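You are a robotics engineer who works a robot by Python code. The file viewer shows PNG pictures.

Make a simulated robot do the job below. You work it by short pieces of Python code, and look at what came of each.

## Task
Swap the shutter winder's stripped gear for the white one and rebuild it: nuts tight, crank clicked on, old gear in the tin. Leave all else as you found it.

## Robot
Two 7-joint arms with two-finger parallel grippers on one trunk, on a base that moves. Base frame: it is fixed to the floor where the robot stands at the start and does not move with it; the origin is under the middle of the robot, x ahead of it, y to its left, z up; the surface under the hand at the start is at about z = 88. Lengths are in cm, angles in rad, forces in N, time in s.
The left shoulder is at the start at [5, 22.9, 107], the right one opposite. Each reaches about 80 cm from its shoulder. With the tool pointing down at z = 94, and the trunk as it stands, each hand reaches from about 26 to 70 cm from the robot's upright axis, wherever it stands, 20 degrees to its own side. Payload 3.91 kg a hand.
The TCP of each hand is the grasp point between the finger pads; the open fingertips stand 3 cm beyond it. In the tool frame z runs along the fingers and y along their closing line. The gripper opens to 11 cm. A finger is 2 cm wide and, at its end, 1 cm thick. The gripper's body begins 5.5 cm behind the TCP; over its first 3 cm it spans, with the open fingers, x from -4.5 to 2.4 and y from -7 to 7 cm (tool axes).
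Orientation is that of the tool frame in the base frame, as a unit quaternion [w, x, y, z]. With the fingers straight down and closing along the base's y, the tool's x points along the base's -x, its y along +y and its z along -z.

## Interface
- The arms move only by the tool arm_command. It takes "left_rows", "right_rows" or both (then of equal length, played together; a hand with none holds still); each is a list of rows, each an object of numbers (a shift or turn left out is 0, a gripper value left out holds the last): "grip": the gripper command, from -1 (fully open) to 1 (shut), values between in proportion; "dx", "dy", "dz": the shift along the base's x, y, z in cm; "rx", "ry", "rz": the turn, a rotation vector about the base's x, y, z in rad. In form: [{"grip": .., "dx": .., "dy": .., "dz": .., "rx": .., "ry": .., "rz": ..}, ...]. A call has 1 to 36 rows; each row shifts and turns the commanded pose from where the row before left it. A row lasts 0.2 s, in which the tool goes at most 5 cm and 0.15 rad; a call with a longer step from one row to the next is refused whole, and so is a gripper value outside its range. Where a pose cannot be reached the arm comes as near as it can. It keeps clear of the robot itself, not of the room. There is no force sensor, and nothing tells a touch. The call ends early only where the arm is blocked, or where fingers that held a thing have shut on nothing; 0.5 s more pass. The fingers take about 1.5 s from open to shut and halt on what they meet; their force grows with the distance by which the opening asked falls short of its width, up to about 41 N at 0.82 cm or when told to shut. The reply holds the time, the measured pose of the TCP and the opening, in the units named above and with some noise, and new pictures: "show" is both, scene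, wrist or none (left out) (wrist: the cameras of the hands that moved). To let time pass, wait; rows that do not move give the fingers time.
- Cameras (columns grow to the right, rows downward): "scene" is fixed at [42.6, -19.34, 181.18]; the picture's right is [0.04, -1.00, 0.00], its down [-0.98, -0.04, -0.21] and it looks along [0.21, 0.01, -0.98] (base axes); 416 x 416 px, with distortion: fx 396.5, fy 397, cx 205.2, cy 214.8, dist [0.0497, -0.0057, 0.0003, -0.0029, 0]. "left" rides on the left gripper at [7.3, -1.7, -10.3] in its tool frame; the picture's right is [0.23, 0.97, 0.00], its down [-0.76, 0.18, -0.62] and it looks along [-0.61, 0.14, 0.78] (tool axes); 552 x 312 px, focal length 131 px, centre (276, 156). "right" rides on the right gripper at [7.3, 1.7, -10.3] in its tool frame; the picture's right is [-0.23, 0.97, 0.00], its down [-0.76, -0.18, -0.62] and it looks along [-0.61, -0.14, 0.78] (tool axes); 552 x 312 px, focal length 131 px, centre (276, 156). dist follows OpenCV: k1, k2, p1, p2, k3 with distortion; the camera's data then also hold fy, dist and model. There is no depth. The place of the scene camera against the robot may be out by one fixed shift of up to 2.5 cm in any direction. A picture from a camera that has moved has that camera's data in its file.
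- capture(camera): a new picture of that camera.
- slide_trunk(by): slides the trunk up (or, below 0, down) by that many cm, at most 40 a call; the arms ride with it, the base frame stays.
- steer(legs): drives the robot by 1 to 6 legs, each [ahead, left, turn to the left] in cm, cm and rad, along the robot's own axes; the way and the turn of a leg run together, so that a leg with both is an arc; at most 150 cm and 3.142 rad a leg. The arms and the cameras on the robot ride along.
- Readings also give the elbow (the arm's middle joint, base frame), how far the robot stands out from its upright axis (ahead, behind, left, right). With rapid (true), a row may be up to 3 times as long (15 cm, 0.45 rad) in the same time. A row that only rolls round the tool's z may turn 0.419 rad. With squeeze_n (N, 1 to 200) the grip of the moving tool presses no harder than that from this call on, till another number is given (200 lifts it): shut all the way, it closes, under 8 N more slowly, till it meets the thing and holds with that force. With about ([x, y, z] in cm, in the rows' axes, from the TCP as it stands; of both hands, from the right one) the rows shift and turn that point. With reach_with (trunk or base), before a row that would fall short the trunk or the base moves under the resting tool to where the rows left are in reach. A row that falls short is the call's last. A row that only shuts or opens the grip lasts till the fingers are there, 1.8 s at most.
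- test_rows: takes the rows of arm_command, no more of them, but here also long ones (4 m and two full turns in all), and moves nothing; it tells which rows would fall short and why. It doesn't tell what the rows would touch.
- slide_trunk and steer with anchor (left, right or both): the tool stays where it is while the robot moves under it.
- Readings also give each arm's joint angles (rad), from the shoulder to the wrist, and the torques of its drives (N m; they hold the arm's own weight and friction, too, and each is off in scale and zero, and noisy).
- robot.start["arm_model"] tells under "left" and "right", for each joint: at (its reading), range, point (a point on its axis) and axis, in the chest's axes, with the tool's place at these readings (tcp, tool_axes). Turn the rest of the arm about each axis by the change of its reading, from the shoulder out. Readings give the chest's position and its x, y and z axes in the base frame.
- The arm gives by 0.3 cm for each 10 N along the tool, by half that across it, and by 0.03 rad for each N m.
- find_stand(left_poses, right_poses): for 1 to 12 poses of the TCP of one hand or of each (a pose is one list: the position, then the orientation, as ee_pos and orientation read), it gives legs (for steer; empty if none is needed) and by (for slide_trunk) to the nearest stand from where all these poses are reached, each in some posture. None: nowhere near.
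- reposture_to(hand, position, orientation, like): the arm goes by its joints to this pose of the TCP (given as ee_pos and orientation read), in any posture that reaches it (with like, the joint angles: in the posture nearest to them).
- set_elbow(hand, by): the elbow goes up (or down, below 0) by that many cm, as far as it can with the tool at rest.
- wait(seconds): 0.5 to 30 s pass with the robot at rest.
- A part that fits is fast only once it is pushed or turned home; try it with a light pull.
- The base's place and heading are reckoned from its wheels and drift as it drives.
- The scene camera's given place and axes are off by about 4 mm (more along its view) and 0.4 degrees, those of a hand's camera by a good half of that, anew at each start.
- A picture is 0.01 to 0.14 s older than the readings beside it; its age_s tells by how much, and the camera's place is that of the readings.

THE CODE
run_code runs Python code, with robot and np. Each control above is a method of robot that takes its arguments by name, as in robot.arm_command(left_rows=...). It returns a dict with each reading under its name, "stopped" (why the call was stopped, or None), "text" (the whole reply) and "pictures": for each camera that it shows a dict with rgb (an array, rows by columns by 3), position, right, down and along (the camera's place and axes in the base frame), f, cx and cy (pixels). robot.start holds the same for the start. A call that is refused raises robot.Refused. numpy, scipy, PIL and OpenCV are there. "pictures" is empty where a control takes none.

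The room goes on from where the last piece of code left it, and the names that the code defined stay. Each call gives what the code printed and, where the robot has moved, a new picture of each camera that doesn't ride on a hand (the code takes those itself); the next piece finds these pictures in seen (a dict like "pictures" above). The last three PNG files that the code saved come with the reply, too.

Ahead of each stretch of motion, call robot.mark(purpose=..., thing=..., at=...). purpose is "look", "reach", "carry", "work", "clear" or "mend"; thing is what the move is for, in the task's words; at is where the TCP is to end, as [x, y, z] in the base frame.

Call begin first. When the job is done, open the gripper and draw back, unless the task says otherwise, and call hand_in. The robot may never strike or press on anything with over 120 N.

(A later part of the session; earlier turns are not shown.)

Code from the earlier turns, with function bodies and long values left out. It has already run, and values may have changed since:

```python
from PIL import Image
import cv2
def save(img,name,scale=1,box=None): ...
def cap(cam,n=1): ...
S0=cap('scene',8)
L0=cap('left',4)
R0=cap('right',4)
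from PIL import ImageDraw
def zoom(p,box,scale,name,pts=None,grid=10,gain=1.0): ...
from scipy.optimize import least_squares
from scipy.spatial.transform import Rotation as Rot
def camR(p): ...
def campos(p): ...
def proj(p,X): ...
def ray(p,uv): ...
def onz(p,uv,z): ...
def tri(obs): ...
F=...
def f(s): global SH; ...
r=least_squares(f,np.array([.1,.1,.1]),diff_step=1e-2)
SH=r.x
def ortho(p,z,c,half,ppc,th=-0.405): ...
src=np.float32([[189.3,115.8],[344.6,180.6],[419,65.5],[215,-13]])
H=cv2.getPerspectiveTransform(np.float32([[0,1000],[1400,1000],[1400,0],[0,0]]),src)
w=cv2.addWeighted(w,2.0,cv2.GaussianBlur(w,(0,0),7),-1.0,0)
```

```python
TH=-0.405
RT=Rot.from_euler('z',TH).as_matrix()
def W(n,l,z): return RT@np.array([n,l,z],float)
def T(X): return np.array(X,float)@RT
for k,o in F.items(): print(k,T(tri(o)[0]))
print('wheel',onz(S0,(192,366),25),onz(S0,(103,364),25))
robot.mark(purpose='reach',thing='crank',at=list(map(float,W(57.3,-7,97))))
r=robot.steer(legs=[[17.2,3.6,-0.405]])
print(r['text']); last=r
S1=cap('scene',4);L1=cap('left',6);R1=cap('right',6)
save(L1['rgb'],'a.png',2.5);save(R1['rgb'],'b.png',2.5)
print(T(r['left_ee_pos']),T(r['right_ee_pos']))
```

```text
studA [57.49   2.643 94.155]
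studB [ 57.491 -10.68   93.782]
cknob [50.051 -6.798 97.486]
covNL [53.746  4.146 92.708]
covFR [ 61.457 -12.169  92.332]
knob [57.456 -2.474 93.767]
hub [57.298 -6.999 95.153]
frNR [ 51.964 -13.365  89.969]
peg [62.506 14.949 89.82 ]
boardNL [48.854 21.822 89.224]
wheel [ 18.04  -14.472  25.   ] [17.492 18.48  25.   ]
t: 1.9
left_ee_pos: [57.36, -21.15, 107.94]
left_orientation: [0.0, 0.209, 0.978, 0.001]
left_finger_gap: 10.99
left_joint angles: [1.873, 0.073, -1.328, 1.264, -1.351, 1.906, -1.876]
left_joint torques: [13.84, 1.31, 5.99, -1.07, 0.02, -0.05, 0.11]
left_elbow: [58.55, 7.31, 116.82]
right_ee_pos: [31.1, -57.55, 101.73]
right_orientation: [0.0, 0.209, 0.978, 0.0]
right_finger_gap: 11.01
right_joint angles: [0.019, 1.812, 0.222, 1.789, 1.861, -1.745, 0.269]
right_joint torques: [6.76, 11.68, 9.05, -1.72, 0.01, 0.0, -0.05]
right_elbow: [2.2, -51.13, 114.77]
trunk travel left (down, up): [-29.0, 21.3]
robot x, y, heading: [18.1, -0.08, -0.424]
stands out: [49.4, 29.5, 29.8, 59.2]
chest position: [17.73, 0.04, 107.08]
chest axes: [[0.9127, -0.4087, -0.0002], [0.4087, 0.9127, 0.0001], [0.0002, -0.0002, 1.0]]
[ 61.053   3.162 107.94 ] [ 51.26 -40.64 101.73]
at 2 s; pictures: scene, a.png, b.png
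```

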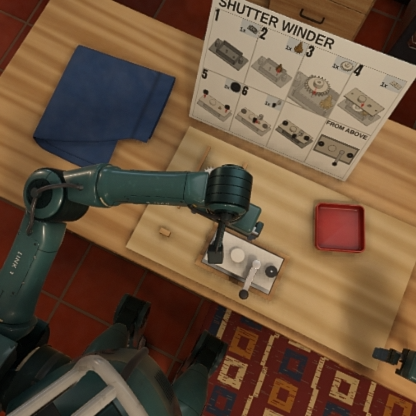

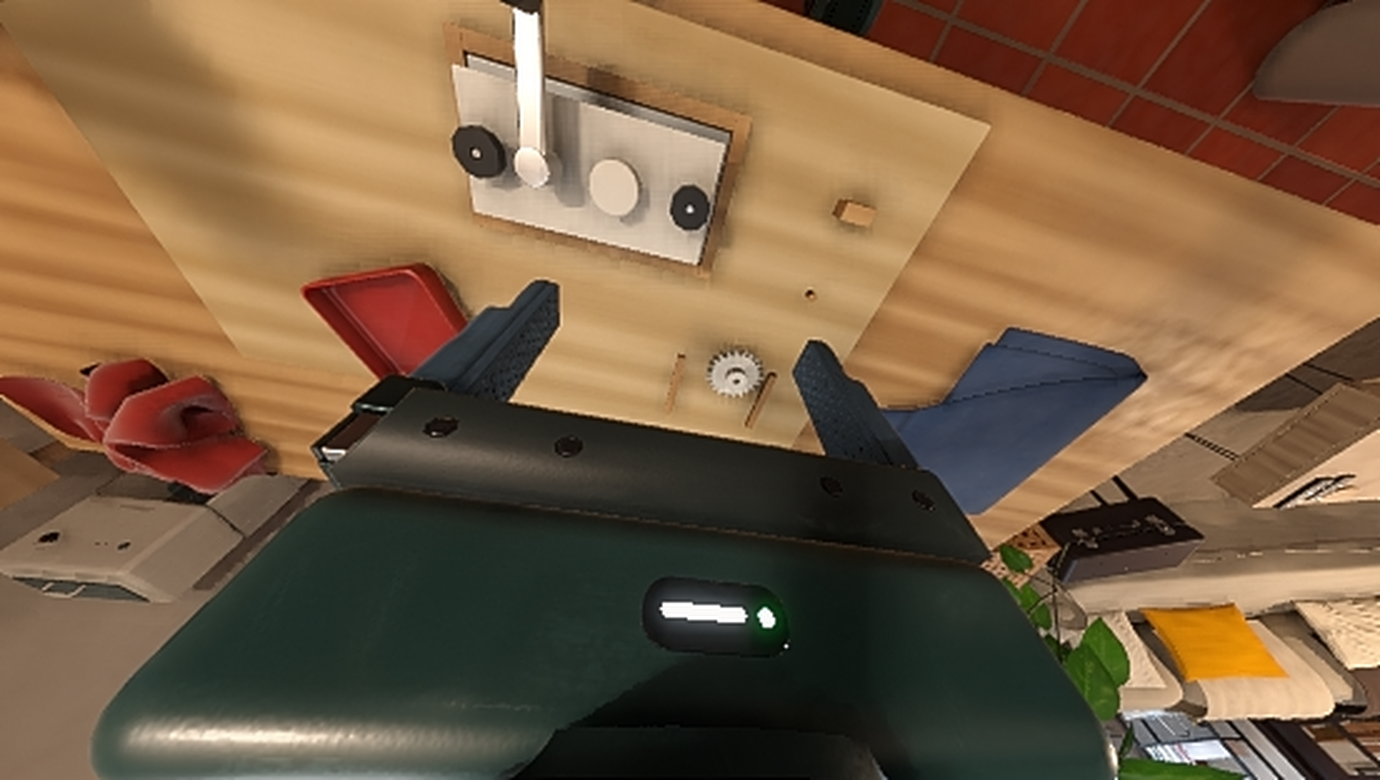

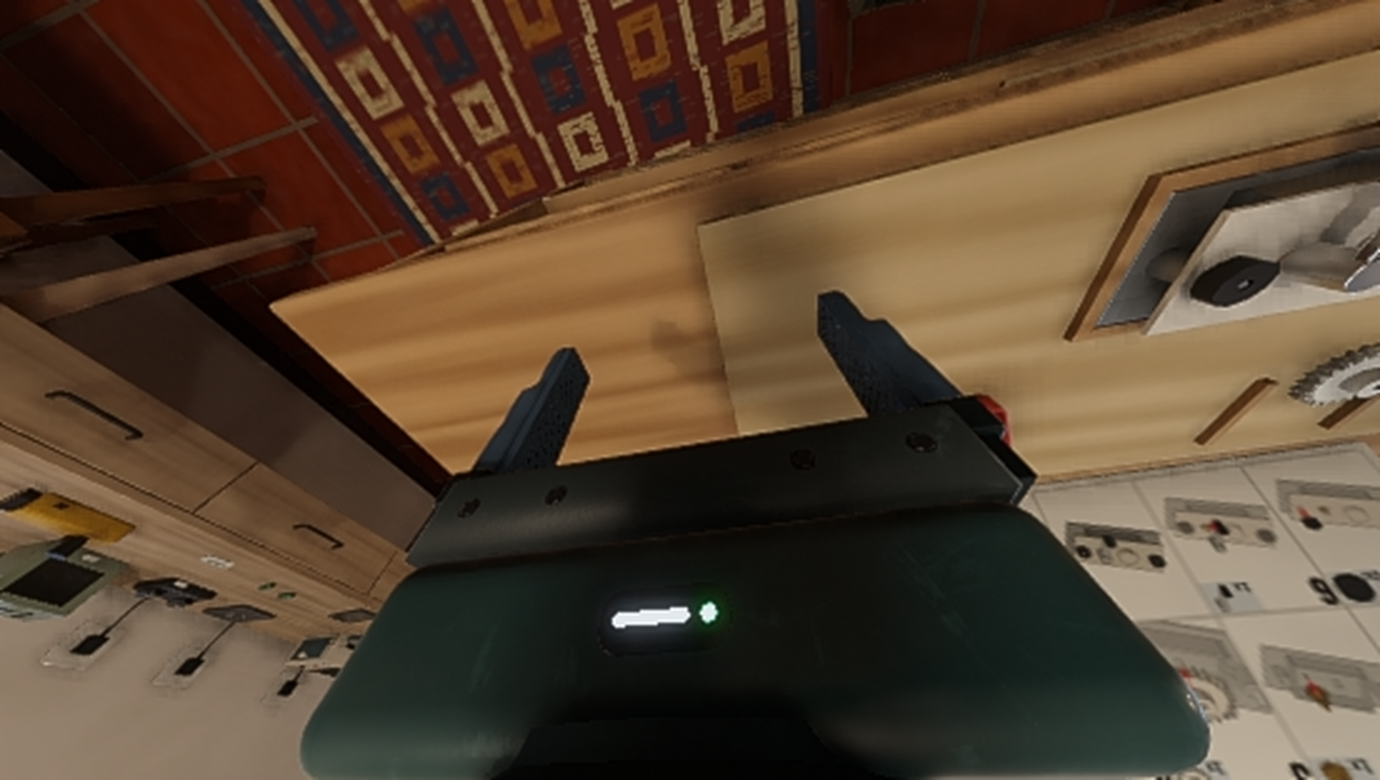

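```python
P={k:tri(o)[0] for k,o in F.items()}
zoom(L1,(170,0,310,135),9,'a.png',[proj(L1,X) for X in P.values()])
zoom(R1,(420,45,552,185),9,'b.png',[proj(R1,X) for X in P.values()])
zoom(L1,(260,70,370,180),10,'c.png',[proj(L1,X) for X in P.values()])
for i in range(4):
    r=robot.capture(camera='left');p=r['pictures']['left'];print(p['position'],p['right'],p['along'])
print(r['text'],r['taken'])
```

```text
[ 49.87 -19.76 118.28] [0.188 0.982 0.001] [ 0.613 -0.117 -0.782]
[ 49.87 -19.76 118.28] [0.188 0.982 0.001] [ 0.613 -0.117 -0.782]
[ 49.87 -19.76 118.28] [0.188 0.982 0.001] [ 0.613 -0.117 -0.782]
[ 49.87 -19.76 118.28] [0.188 0.982 0.001] [ 0.613 -0.117 -0.782]
taken
at 2 s; pictures: a.png, b.png, c.png
```

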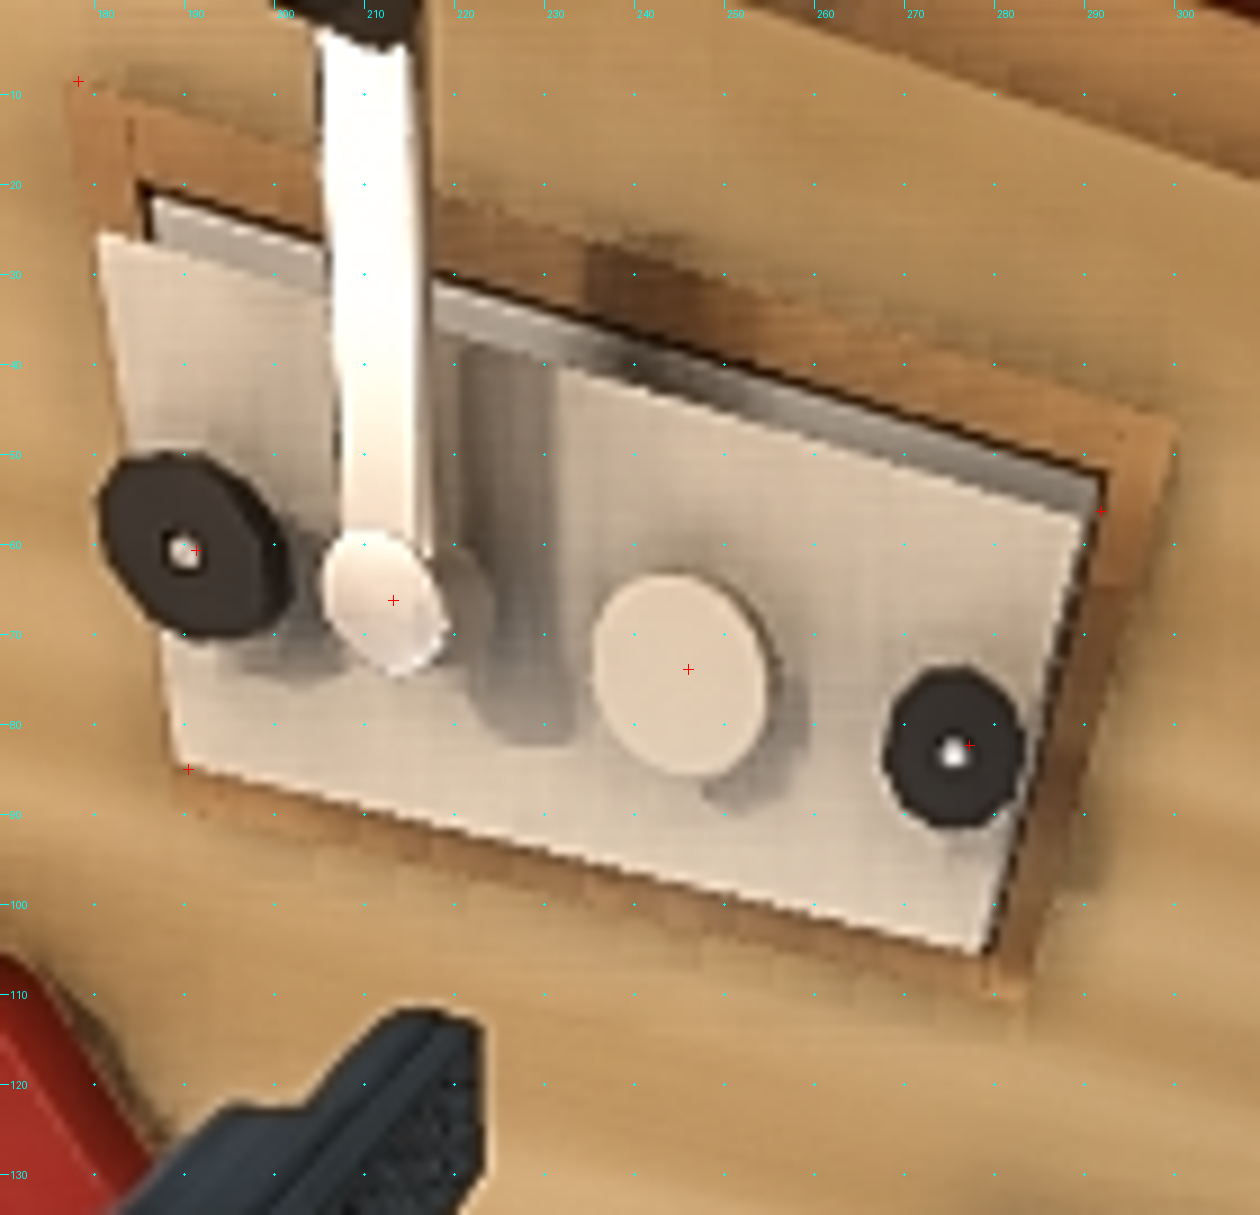

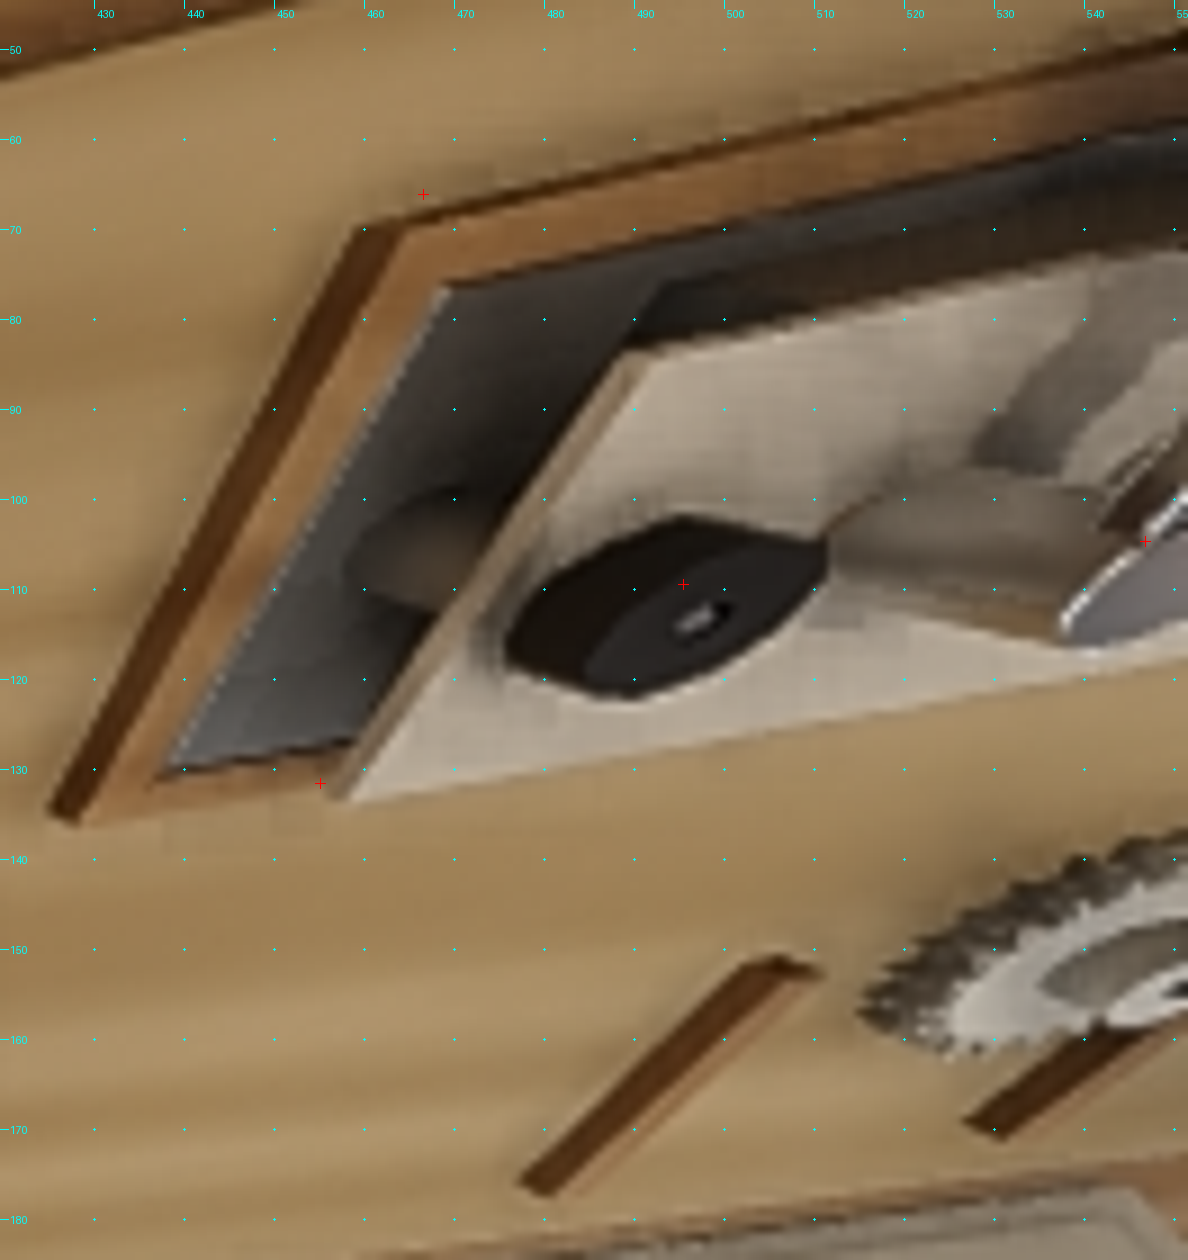

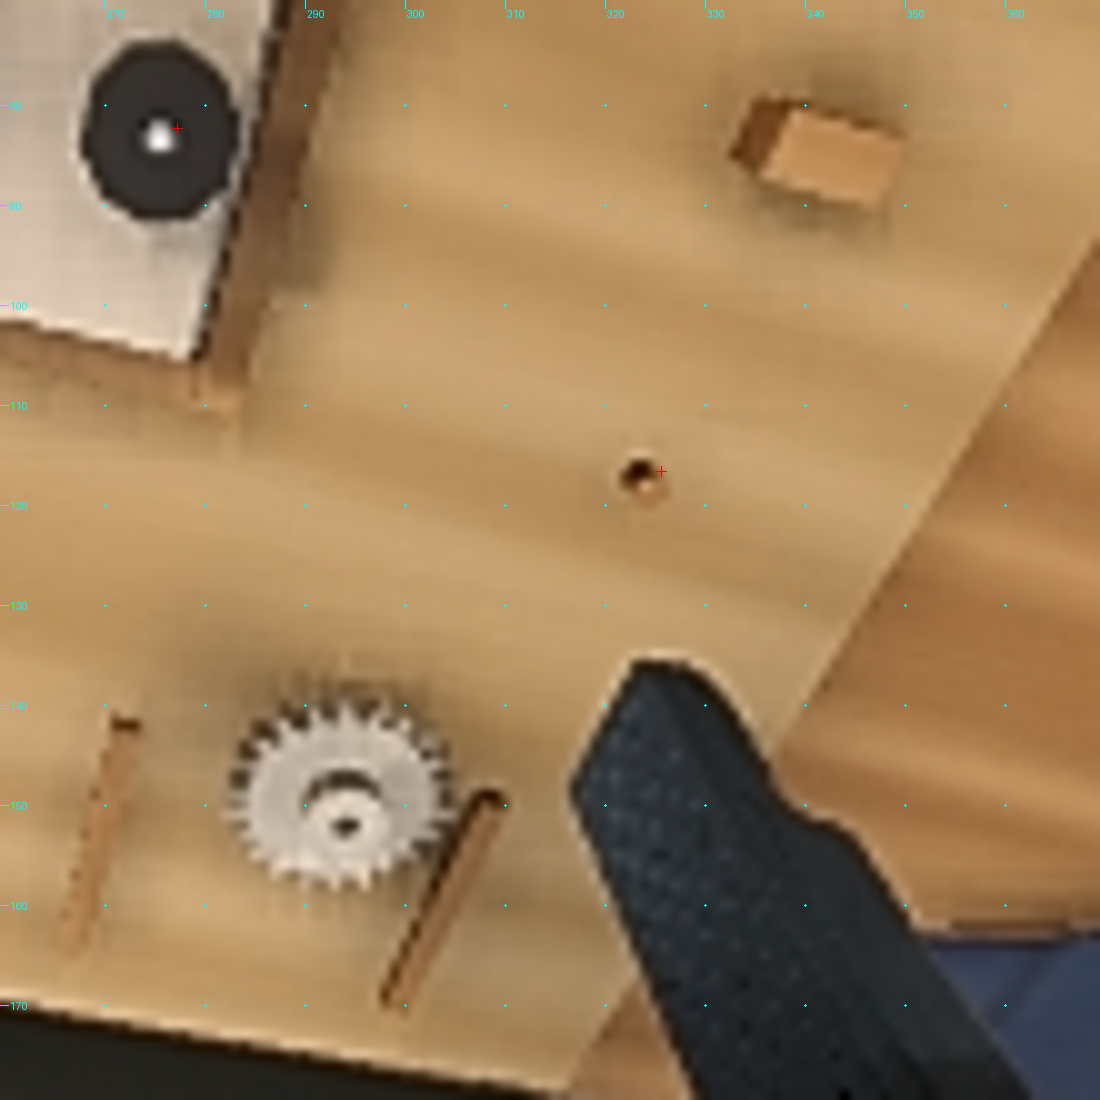

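```python
R_DOWN=np.diag([-1.,1,-1])
def toT(p,name,odo=0):
    q=dict(p)
    for k in('position','right','down','along'): q[k]=T(p[k])
    q['cam']=name;q['odo']=odo
    return q
SHT=T(SH); SH=np.zeros(3)
V={'S0':toT(S0,'scene'),'L0':toT(L0,'left',1),'R0':toT(R0,'right',1),'L1':toT(L1,'left'),'R1':toT(R1,'right')}
def meas(h,r=None):
    r=r or last
    q=r[h+'_orientation']; R=RT.T@Rot.from_quat([q[1],q[2],q[3],q[0]]).as_matrix()
    return T(r[h+'_ee_pos']),R
def yawtilt(R):
    M=R@R_DOWN; y=np.arctan2(M[1,0]-M[0,1],M[0,0]+M[1,1])
    return y,R[:2,2]
def shot(cam,name=None,n=4):
    p=toT(cap(cam,n),cam)
    if cam!='scene': p['tcp'],p['R']=meas(cam); p['gap']=last[cam+'_finger_gap']
    if name: V[name]=p
    return p
C={}
for h in('left','right'):
    X,R=meas(h); C[h]=np.array([*X,yawtilt(R)[0],11.0])
LOG=[]
def status(hs=('left','right')):
    for h in hs:
        X,R=meas(h);y,t=yawtilt(R)
        print(h,'cmd',C[h],'meas',X,'yaw %.3f'%y,'tilt',t,'gap',last[h+'_finger_gap'],'\n   q',last[h+'_joint angles'],'tau',last[h+'_joint torques'])
    print('t',last['t'],'stopped',last['stopped'],'chest',last['chest position'])
def mkrows(h,path):
    rows=[];c=C[h].copy()
    for p in path:
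        d=RT@(p[:3]-c[:3])
        row={'dx':float(d[0]),'dy':float(d[1]),'dz':float(d[2]),'rz':float(p[3]-c[3]),'grip':float(np.clip(1-2*p[4]/11,-1,1))}
        rows.append(row);c=p
    return rows
from scipy.ndimage import gaussian_filter1d
def path(h,wps,v=15.,w=0.65,blend=0.0,n=None):
    # wps: rows of (n,l,z,yaw,gap), None keeps; eased, corners rounded by blend (s)
    pts=[C[h].copy()]
    for q in wps:
        q=list(q)+[None]*(5-len(q)); pts.append(np.array([a if b is None else b for a,b in zip(pts[-1],q)],float))
    pts=np.array(pts); d=np.diff(pts,axis=0)
    vs=np.array(v,float)*np.ones(len(d))
    dt=np.maximum(np.maximum(np.linalg.norm(d[:,:3],axis=1)/vs,abs(d[:,3])/w),1e-3)
    tt=np.r_[0,np.cumsum(dt)]; Tt=tt[-1]
    sig=max(blend,0.07); pad=2*sig
    ts=np.arange(-pad-1,Tt+pad+1,0.005)
    Y=np.stack([np.interp(ts,tt,pts[:,i]) for i in range(5)],1)
    Y=gaussian_filter1d(Y,sig/0.005,axis=0,mode='nearest',truncate=2.0)
    N=max(n or 0,int(np.ceil((Tt+2*pad)/0.2)))
    tq=np.linspace(-pad,Tt+pad,N+1)[1:]
    out=np.stack([np.interp(tq,ts,Y[:,i]) for i in range(5)],1); out[-1]=pts[-1]
    return out
def play(left=None,right=None,quiet=False,test=False,**kw):
    global last
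    ps={h:np.array(p) for h,p in(('left',left),('right',right)) if p is not None}
    N=max(len(p) for p in ps.values())
    for h in ps: ps[h]=np.vstack([ps[h]]+[ps[h][-1:]]*(N-len(ps[h])))
    if test:
        print(robot.test_rows(**{h+'_rows':mkrows(h,p[:36]) for h,p in ps.items()})['text']);return
    for i in range(0,N,36):
        r=robot.arm_command(**{h+'_rows':mkrows(h,p[i:i+36]) for h,p in ps.items()},**kw)
        last=r
        for h,p in ps.items(): C[h]=p[i:i+36][-1].copy()
        LOG.append(({h:C[h].copy() for h in C},{k:v for k,v in r.items() if k!='pictures'}))
        if r['stopped']:
            print(r['text']); status(list(ps)); raise RuntimeError('stopped')
    if not quiet: status(list(ps))
print(C)
robot.mark(purpose='reach',thing='crank',at=list(map(float,W(57.3,-7.2,96.8))))
pl=path('left',[(57.3,-7.2,99.9,0,3.2)],v=12)
pr=path('right',[(54,-31,99.5,0,4.2)],v=12,n=len(pl))
play(pl,pr)
print(last['text'])
shot('left','L2',6);shot('right','R2',6)
save(V['L2']['rgb'],'a.png',2.5);save(V['R2']['rgb'],'b.png',2.5)
zoom(V['L2'],(215,20,375,160),8,'c.png')
```

```text
{'left': array([ 61.053,   3.162, 107.94 ,  -0.016,  11.   ]), 'right': array([ 51.26 , -40.64 , 101.73 ,  -0.016,  11.   ])}
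left cmd [57.3 -7.2 99.9  0.   3.2] meas [ 57.564  -7.353 100.01 ] yaw -0.002 tilt [-0.001  0.004] gap 3.25 
   q [1.829, -0.178, -1.494, 1.187, -1.346, 1.693, -1.738] tau [13.17, 2.18, 6.09, -1.1, 0.09, -0.04, 0.07]
right cmd [ 54.  -31.   99.5   0.    4.2] meas [ 53.871 -30.969  99.52 ] yaw -0.004 tilt [0. 0.] gap 4.14 
   q [-0.297, 2.053, 0.386, 1.932, 2.019, -1.456, 0.487] tau [9.47, 7.74, 8.15, -2.77, -0.08, 0.03, -0.04]
t 3.9 stopped None chest [17.77, 0.05, 107.12]
t: 3.9
left_ee_pos: [50.01, -29.44, 100.01]
left_orientation: [0.0, 0.202, 0.979, 0.002]
left_finger_gap: 3.25
left_joint angles: [1.829, -0.178, -1.494, 1.187, -1.346, 1.693, -1.738]
left_joint torques: [13.17, 2.18, 6.09, -1.1, 0.09, -0.04, 0.07]
left_elbow: [55.03, 0.37, 114.81]
right_ee_pos: [37.31, -49.69, 99.52]
right_orientation: [0.0, 0.203, 0.979, 0.0]
right_finger_gap: 4.14
right_joint angles: [-0.297, 2.053, 0.386, 1.932, 2.019, -1.456, 0.487]
right_joint torques: [9.47, 7.74, 8.15, -2.77, -0.08, 0.03, -0.04]
right_elbow: [7.44, -49.85, 121.03]
left joints allow a turn about the tool's z of: [1.222, -5.061]
right joints allow a turn about the tool's z of: [2.793, -3.491]
trunk travel left (down, up): [-29.0, 21.3]
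robot x, y, heading: [17.88, -0.13, -0.419]
stands out: [45.9, 29.5, 29.5, 57.3]
chest position: [17.77, 0.05, 107.12]
chest axes: [[0.9125, -0.4091, 0.0], [0.4091, 0.9125, -0.0001], [0.0, 0.0001, 1.0]]
at 4 s; pictures: scene, a.png, b.png, c.png
```

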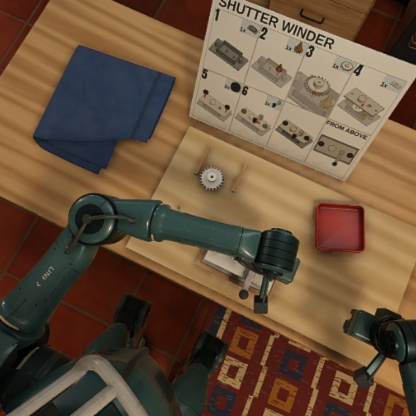

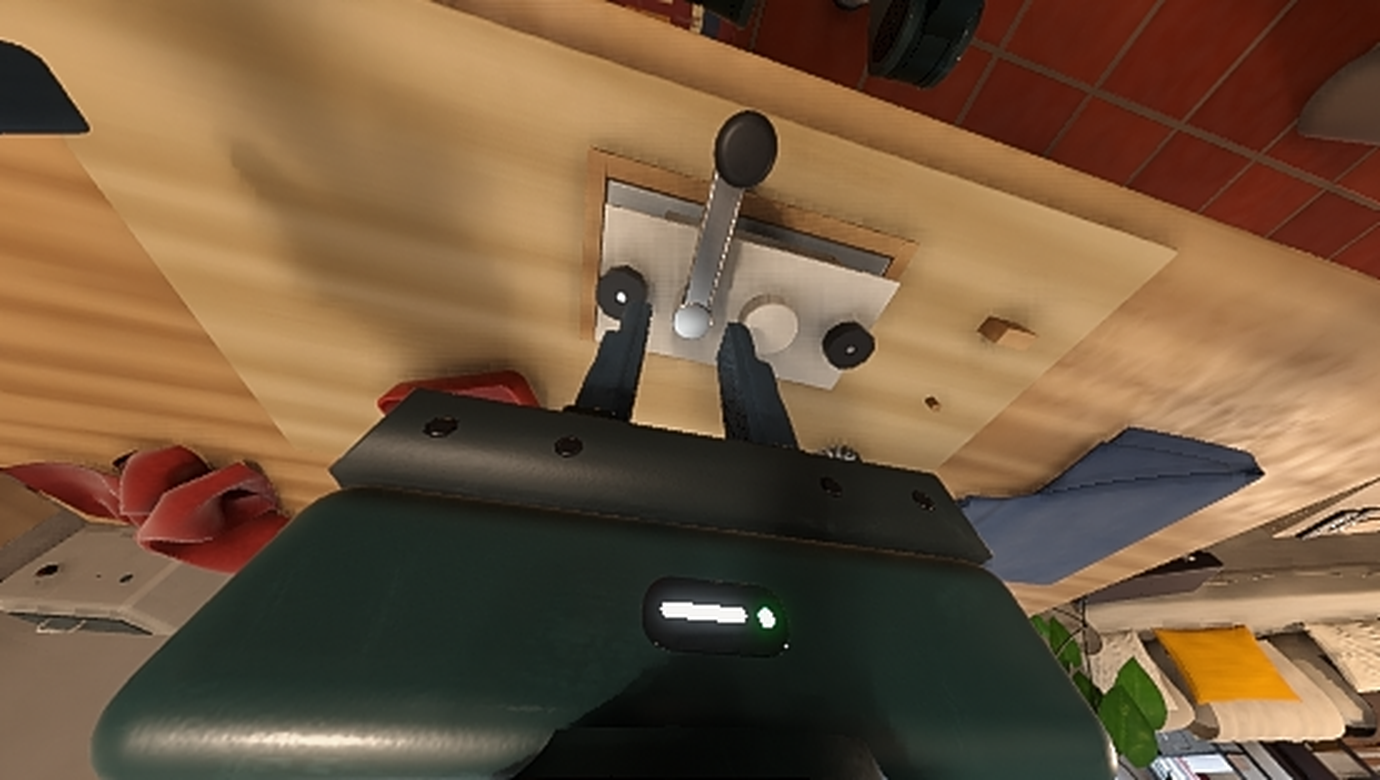

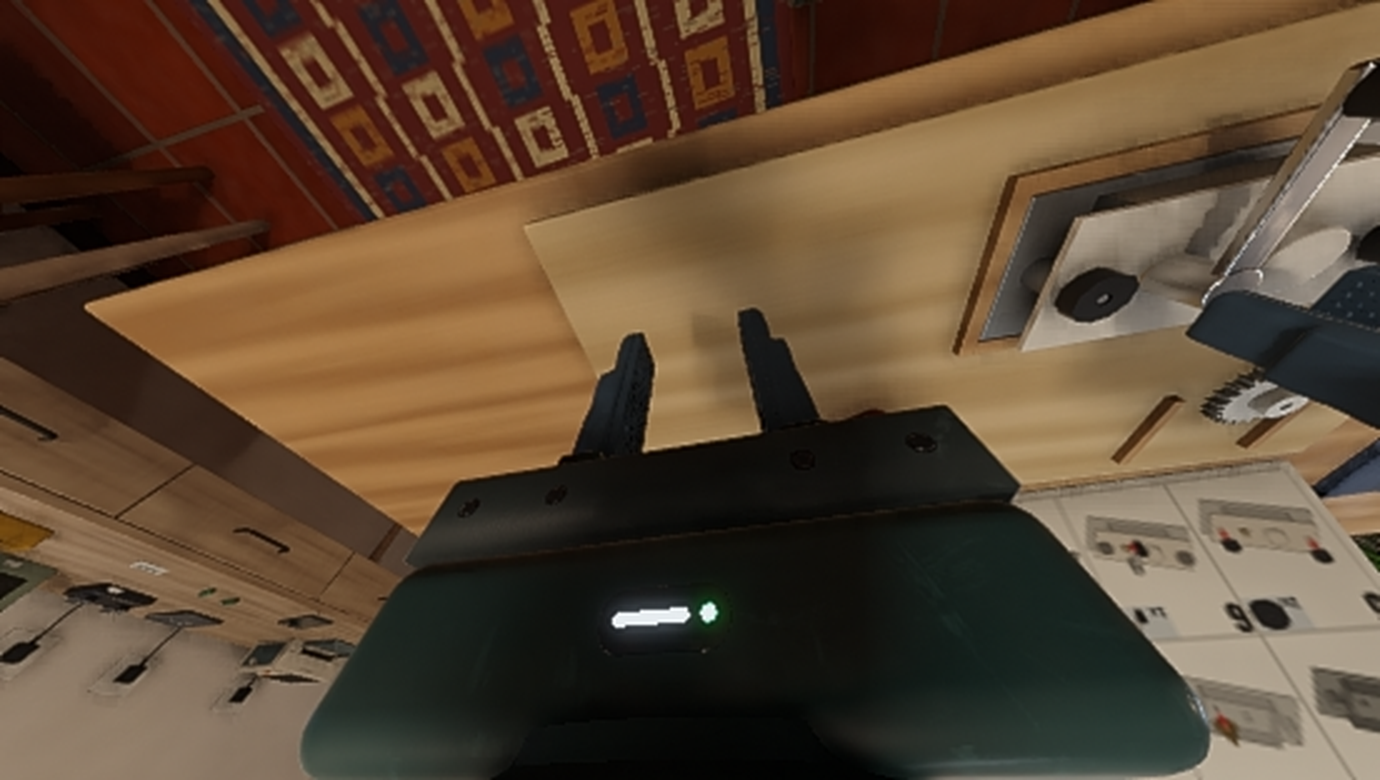

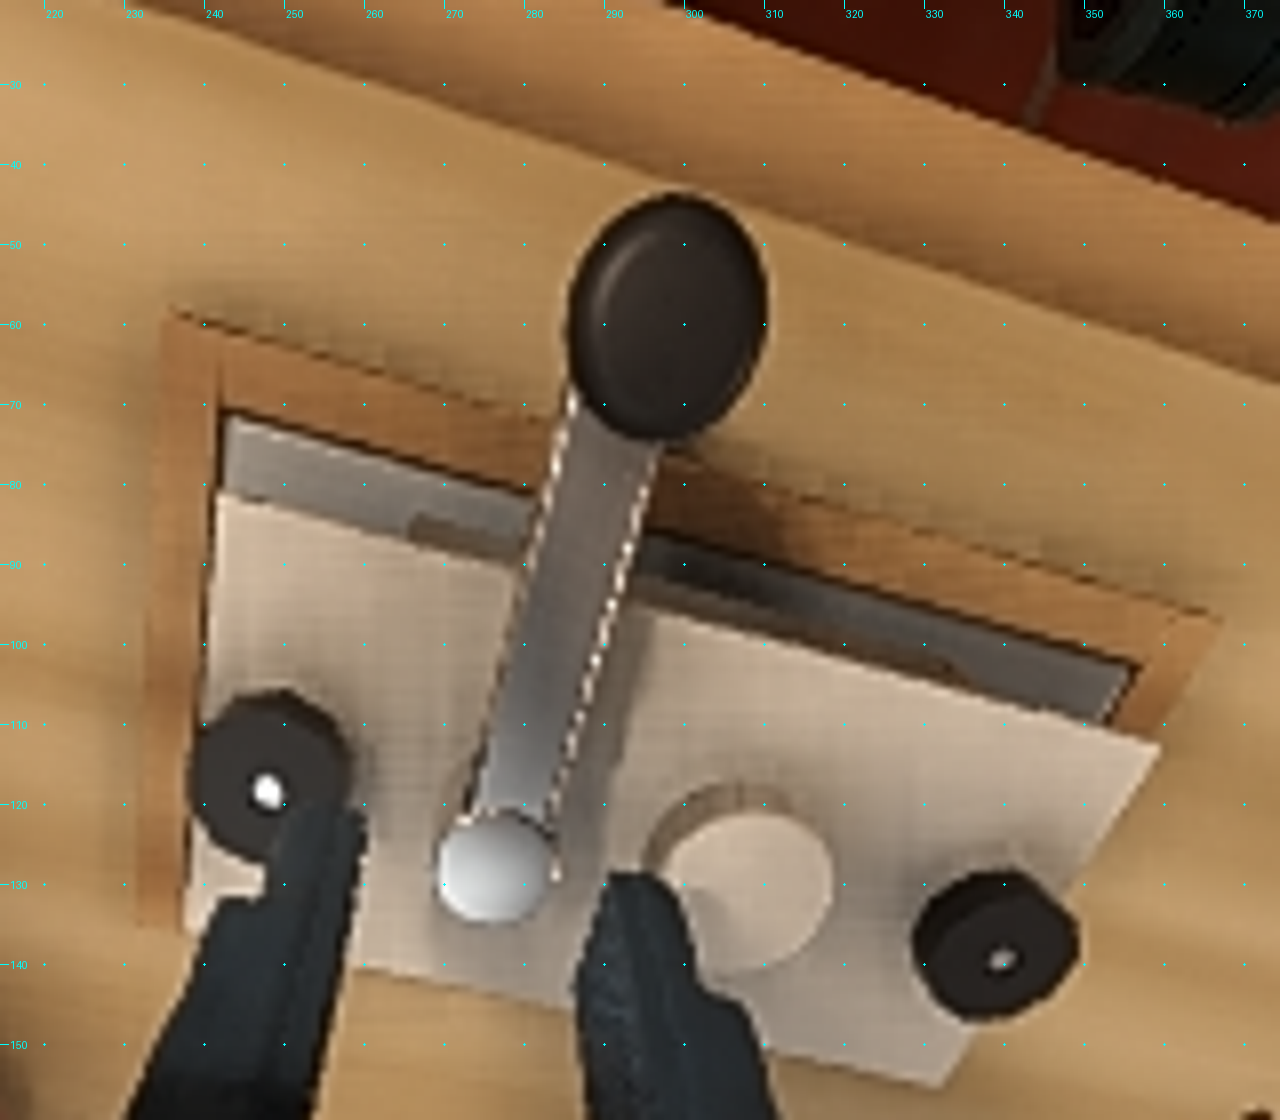

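```python
AM=robot.start['arm_model']
def fk(h,q):
    m=AM[h];R=np.eye(3);t=np.zeros(3)
    for p,a,q0,qi in zip(m['point'],m['axis'],m['at'],q):
        a=np.array(a);a=a/np.linalg.norm(a);p=np.array(p)
        Ri=Rot.from_rotvec(a*(qi-q0)).as_matrix()
        t=t+R@(p-Ri@p);R=R@Ri
    return R@np.array(m['tcp'])+t,R@np.array(m['tool_axes']).T
def fkT(h,r=None):
    r=r or last
    X,R=fk(h,r[h+'_joint angles']);A=np.array(r['chest axes']).T
    return T(A@X+np.array(r['chest position'])),RT.T@A@R
V['L0']['tcp'],V['L0']['R']=meas('left',robot.start);V['R0']['tcp'],V['R0']['R']=meas('right',robot.start)
r1={'left_ee_pos':[57.36,-21.15,107.94],'left_orientation':[0,.209,.978,.001],'right_ee_pos':[31.1,-57.55,101.73],'right_orientation':[0,.209,.978,0]}
V['L1']['tcp'],V['L1']['R']=meas('left',r1);V['R1']['tcp'],V['R1']['R']=meas('right',r1)
for k in('L0','L1','L2','R0','R1','R2'):
    p=V[k];print(k,(p['position']-p['tcp'])@p['R'],np.round(p['right']@p['R'],4).tolist(),np.round(p['along']@p['R'],4).tolist())
for h in('left','right'): print(fkT(h)[0],yawtilt(fkT(h)[1]),meas(h)[0], fkT(h,robot.start)[0]-meas(h,robot.start)[0])
print(last['left_ee_pos'],last['left_orientation'],repr(L1['right'].tolist()))
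zoom(V['R2'],(370,15,552,190),7,'a.png')
zoom(V['L2'],(360,85,480,175),10,'b.png')
```

```text
L0 [  7.41  -1.66 -10.28] [0.2286, 0.9735, 0.0015] [-0.6073, 0.1415, 0.7818]
L1 [  7.408  -1.773 -10.34 ] [0.2295, 0.9733, 0.0014] [-0.6072, 0.142, 0.7818]
L2 [  7.503  -1.545 -10.31 ] [0.2269, 0.9738, 0.0012] [-0.6065, 0.1404, 0.7826]
R0 [  7.465   1.785 -10.505] [-0.2269, 0.9739, 0.0006] [-0.6085, -0.1423, 0.7806]
R1 [  7.414   1.753 -10.36 ] [-0.2276, 0.9738, 0.001] [-0.6068, -0.1426, 0.782]
R2 [  7.274   1.545 -10.15 ] [-0.2271, 0.9739, -0.0007] [-0.6098, -0.1417, 0.7798]
[ 57.524  -7.044 100.047] (np.float64(-0.0012987667180918451), array([0.001, 0.001])) [ 57.564  -7.353 100.01 ] [-0.113  0.069  0.05 ]
[ 54.037 -30.829  99.472] (np.float64(-0.003315495646658955), array([0.003, 0.   ])) [ 53.871 -30.969  99.52 ] [-0.122  0.04   0.098]
[50.01, -29.44, 100.01] [0.0, 0.202, 0.979, 0.002] [0.1884, 0.9821, 0.0006]
at 4 s; pictures: a.png, b.png
```

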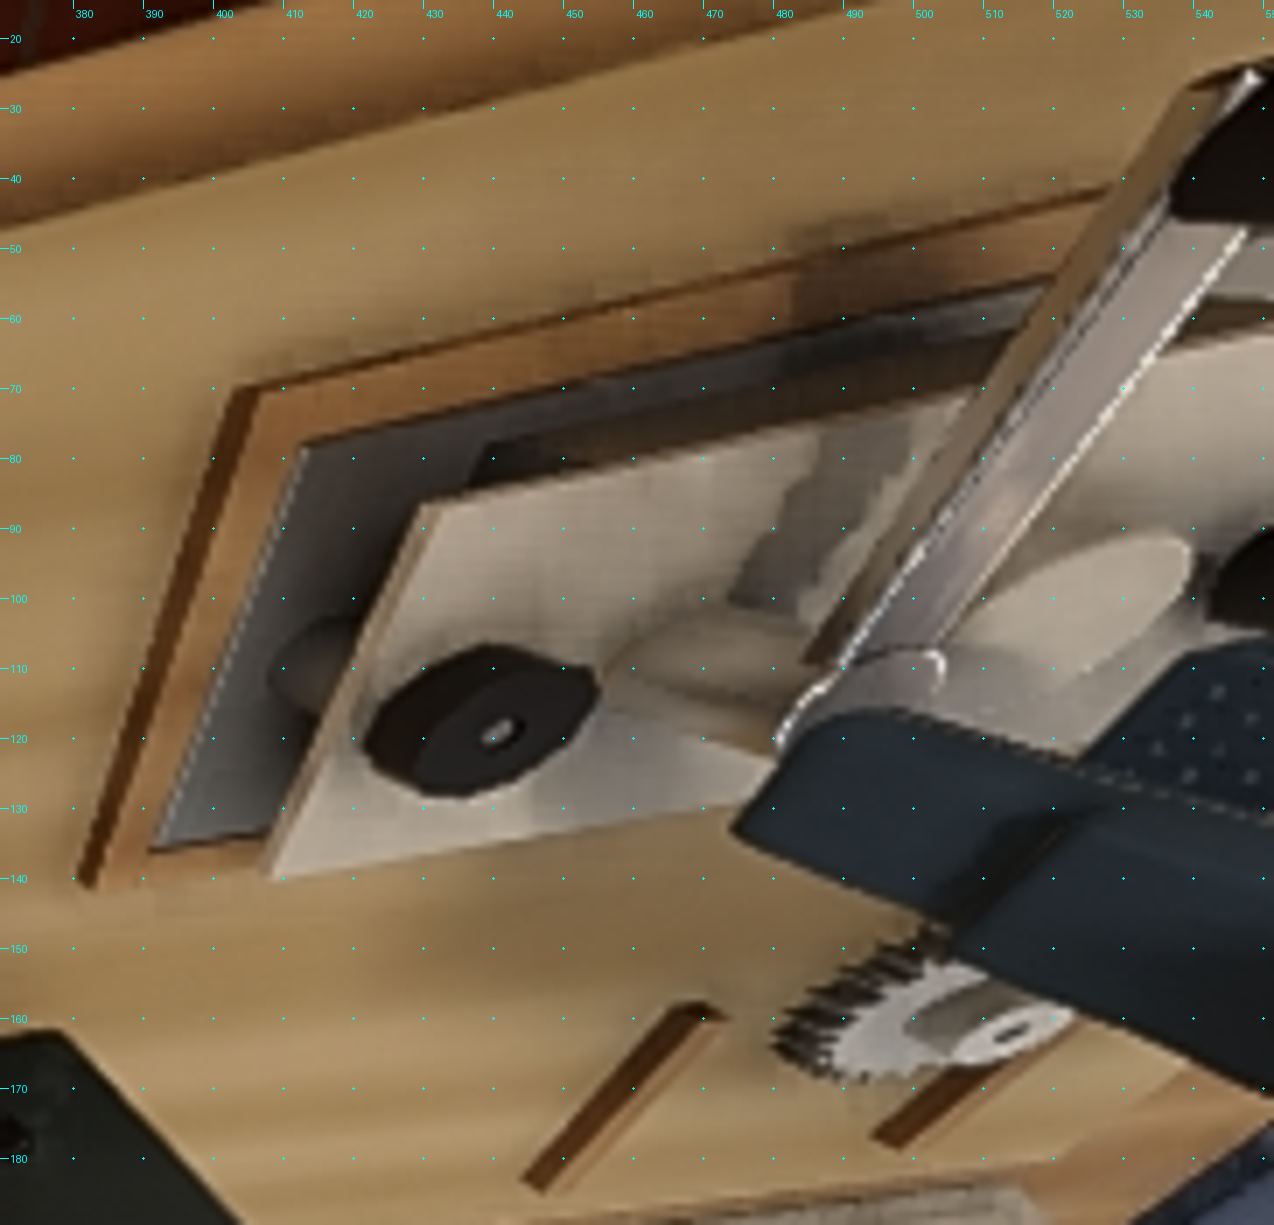

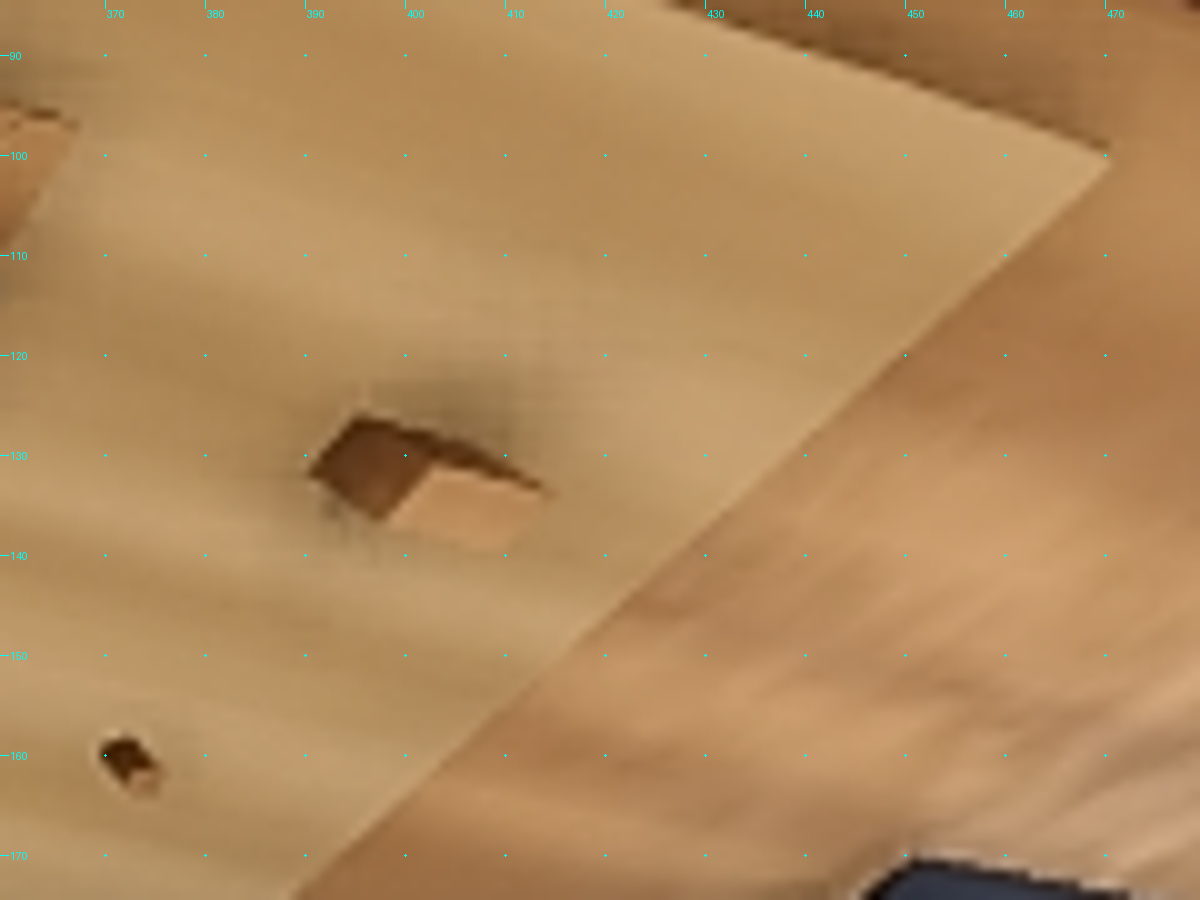

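```python
MT={'left':np.array([7.32,-1.73,-10.29]),'right':np.array([7.32,1.73,-10.29])}
MR={}
for h,s in(('left',1),('right',-1)):
    rr=np.array([0.229*s,0.9734,0]);al=np.array([-0.607,0.1428*s,0.7818]);MR[h]=camR({'right':rr,'down':np.cross(al,rr),'along':al})
def toolof(p):
    R=camR(p).T@MR[p['cam']]; return p['position']-R@MT[p['cam']],R
for k in('L1','L2','R1','R2'): X,R=toolof(V[k]);print(k,X,yawtilt(R))
OB={
'S0':dict(studA=(216.8,244.9),studB=(271.1,271.0),cknob=(243.5,294.3),covNL=(202.8,258),covFR=(283.3,258.8),covFL=(217.5,228.0),covNR=(268.8,290.8),knob=(237.2,255),hub=(256.3,264),frNR=(269.5,300),frFR=(289.7,256.4),frNL=(194,263.5),boardNL=(126.5,246),gear=(211.55,176.35)),
'L0':dict(studA=(183,128.4),studB=(98.7,84.8),covNL=(199.4,115),covFR=(98.3,97.3),knob=(155,113.3),hub=(118.5,100),frNR=(99.5,37.5),frNL=(215,108.7),boardNL=(283,136)),
'R0':dict(studA=(428.6,175.5),covNL=(445.8,158),frNR=(359.5,127.8),boardNL=(526,139.5),boardNR=(212.8,77.3)),
'L1':dict(studB=(189.9,60.8),studA=(275.4,83.1),hub=(212,66.4),knob=(245.2,74.5),covNL=(289.3,57.3),covNR=(180.3,25.2),covFR=(189.2,84.6),covFL=(278.3,105.4),frNR=(177,8.5),frNL=(300,46),boardNL=(395.7,49.8),gear=(294,151.9),peg=(324.3,118.6),block=(342.7,85.2)),
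'R1':dict(covNR=(492,84),covFR=(458,133.6),studB=(497.7,113.4),frNR=(464.5,70.5),frFR=(428,136.4),boardNR=(278.5,89.7)),
'L2':dict(studB=(248,118.3),studA=(339.9,139.4),hub=(276.2,127.8),knob=(307.9,130.8),covNL=(359.7,112.7),covNR=(241.6,80.7),covFR=(237.4,136.2),covFL=(332,155.4),frNR=(235.2,58.7),frNL=(367.3,96.8),frFR=(231.3,134.8),boardNL=(470.8,100.3),peg=(374,162.8),block=(406.2,135.3),cknob=(298.2,58.3)),
'R2':dict(covNR=(432.3,86.4),covFR=(408.4,140.3),studB=(441.5,119.1),frNR=(406.7,70.7),frFR=(383,141.3),gear=(514,162.2),boardNR=(209.3,90))}
CAL={c:np.zeros(6) for c in('scene','left','right')}; ODO=np.zeros(3)
def cor(p,cal=None,odo=None):
    cal=CAL[p['cam']] if cal is None else cal; odo=ODO if odo is None else odo
    M=camR(p);q=dict(p);pos=p['position']+cal[:3]@M;M=Rot.from_rotvec(cal[3:]).as_matrix()@M
    if p['odo']:
        Rz=Rot.from_euler('z',odo[2]).as_matrix();pos=Rz@pos+[odo[0],odo[1],0];M=M@Rz.T
    q['position']=pos;q['right'],q['down'],q['along']=M;return q
PT={}
def BA(show=True):
    global ODO
    names=sorted({k for o in OB.values() for k in o}); names=[k for k in names if sum(k in o for o in OB.values())>1]
    X0=[PT[k] if k in PT else tri([(cor(V[v]),o[k]) for v,o in OB.items() if k in o])[0] for k in names]
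    cams=['scene','left','right']
    def res(x,det=False):
        cal=dict(zip(cams,x[:18].reshape(3,6)));odo=x[18:21];X=dict(zip(names,x[21:].reshape(-1,3)));out=[]
        for v,o in OB.items():
            p=cor(V[v],cal[V[v]['cam']],odo);ks=[k for k in o if k in X]
            e=proj(p,[X[k] for k in ks])-np.array([o[k] for k in ks]);out.append(e.ravel()/0.3)
            if det: print(v,'rms %.2f'%np.sqrt((e**2).mean()),{k:np.round(a,1).tolist() for k,a in zip(ks,e) if abs(a).max()>.6})
        out+=[cal['scene']/([1.5]*3+[.007]*3),cal['left']/([.17]*3+[.003]*3),cal['right']/([.17]*3+[.003]*3),odo/[.7,.7,.02]]
        return np.concatenate(out)
    r=least_squares(res,np.r_[np.concatenate([CAL[c] for c in cams]),ODO,np.ravel(X0)],loss='soft_l1',f_scale=2,x_scale='jac')
    x=r.x;sd=np.sqrt(np.diag(np.linalg.inv(r.jac.T@r.jac)))
    for i,c in enumerate(cams): CAL[c]=x[6*i:6*i+6]
    ODO=x[18:21];PT.update(zip(names,x[21:].reshape(-1,3)))
    if show:
        res(x,True)
        for i,c in enumerate(cams): print(c,CAL[c][:3],CAL[c][3:]*57.3,sd[6*i:6*i+3])
        print('odo',ODO)
        for i,k in enumerate(names): print(k,PT[k],sd[21+3*i:24+3*i])
BA()
def circ(c,r,z=None):
    a=np.linspace(0,2*np.pi,49);return np.stack([c[0]+r*np.cos(a),c[1]+r*np.sin(a),0*a+(c[2] if z is None else z)],1)
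def fingers(p,gap):
    X,R=toolof(p);out=[]
    for s in(-1,1):
        y=s*gap/2
        out.append(np.array([[1,y,0],[1,y,3],[-1,y,3],[-1,y,0]])@R.T+X)
        out.append(np.array([[1,y,3],[1,y+s,3],[-1,y+s,3],[-1,y,3]])@R.T+X)
    return out
g=fingers(V['L2'],3.2)+[circ(PT['hub'],.95),circ(PT['hub'],.95,93),circ(PT['studB'],1.3),circ(PT['studB'],1.3,92.7)]
p=cor(V['L2']);zoom(p,(225,95,325,175),12,'a.png',[proj(p,x) for x in g])
p=cor(V['R2']);zoom(p,(410,80,552,170),9,'b.png',[proj(p,x) for x in g])
p=cor(V['L1']);zoom(p,(170,95,370,195),7,'c.png',[proj(p,x) for x in fingers(V['L1'],11)])
```

```text
L1 [ 60.966   3.109 107.99 ] (np.float64(-0.015584203266076823), array([-0.   ,  0.001]))
L2 [ 57.377  -7.199 100.022] (np.float64(-0.004106456998888767), array([-0.002,  0.003]))
R1 [ 51.163 -40.615 101.798] (np.float64(-0.014578393180113565), array([-0.001, -0.001]))
R2 [ 53.952 -31.141  99.404] (np.float64(-0.0019253297556620576), array([ 0.003, -0.   ]))
S0 rms 0.35 {'covNL': [0.8, 0.1], 'covFR': [-0.7, -0.0], 'covNR': [0.0, -0.8], 'frNR': [0.6, 0.3]}
L0 rms 0.26 {}
R0 rms 0.36 {'boardNL': [0.5, 0.6]}
L1 rms 0.21 {}
R1 rms 0.37 {'covNR': [-0.6, -0.3], 'frNR': [-0.4, -0.7]}
L2 rms 0.22 {}
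R2 rms 0.35 {'frFR': [0.1, 0.7]}
scene [-0.44   1.001 -0.334] [-0.249  0.008 -0.765] [0.497 0.492 0.292]
left [-0.155  0.138  0.304] [-0.124  0.553  0.083] [0.138 0.137 0.184]
right [ 0.053 -0.098 -0.248] [0.059 0.81  0.077] [0.133 0.137 0.179]
odo [ 0.2   -0.088 -0.004]
block [56.237 14.352 90.947] [0.17  0.177 0.217]
boardNL [49.522 21.363 88.897] [0.174 0.165 0.201]
boardNR [ 48.399 -39.71   89.56 ] [0.163 0.154 0.219]
cknob [50.43  -7.34  98.014] [0.154 0.145 0.407]
covFL [61.86   3.446 92.436] [0.169 0.149 0.211]
covFR [ 61.54  -12.511  92.711] [0.161 0.138 0.175]
covNL [54.243  3.529 92.551] [0.162 0.146 0.183]
covNR [ 53.967 -12.407  92.561] [0.155 0.137 0.175]
frFR [ 63.166 -14.103  90.06 ] [0.169 0.14  0.188]
frNL [52.515  5.087 89.755] [0.164 0.147 0.195]
frNR [ 52.266 -13.868  89.996] [0.155 0.137 0.179]
gear [72.974 10.125 90.823] [0.186 0.163 0.198]
hub [57.586 -7.393 95.392] [0.158 0.14  0.181]
knob [57.788 -2.908 93.971] [0.16  0.141 0.186]
peg [63.217 14.199 90.146] [0.185 0.192 0.238]
studA [57.961  2.052 94.026] [0.162 0.143 0.179]
studB [ 57.754 -11.056  94.081] [0.156 0.137 0.172]
at 4 s; pictures: a.png, b.png, c.png
```

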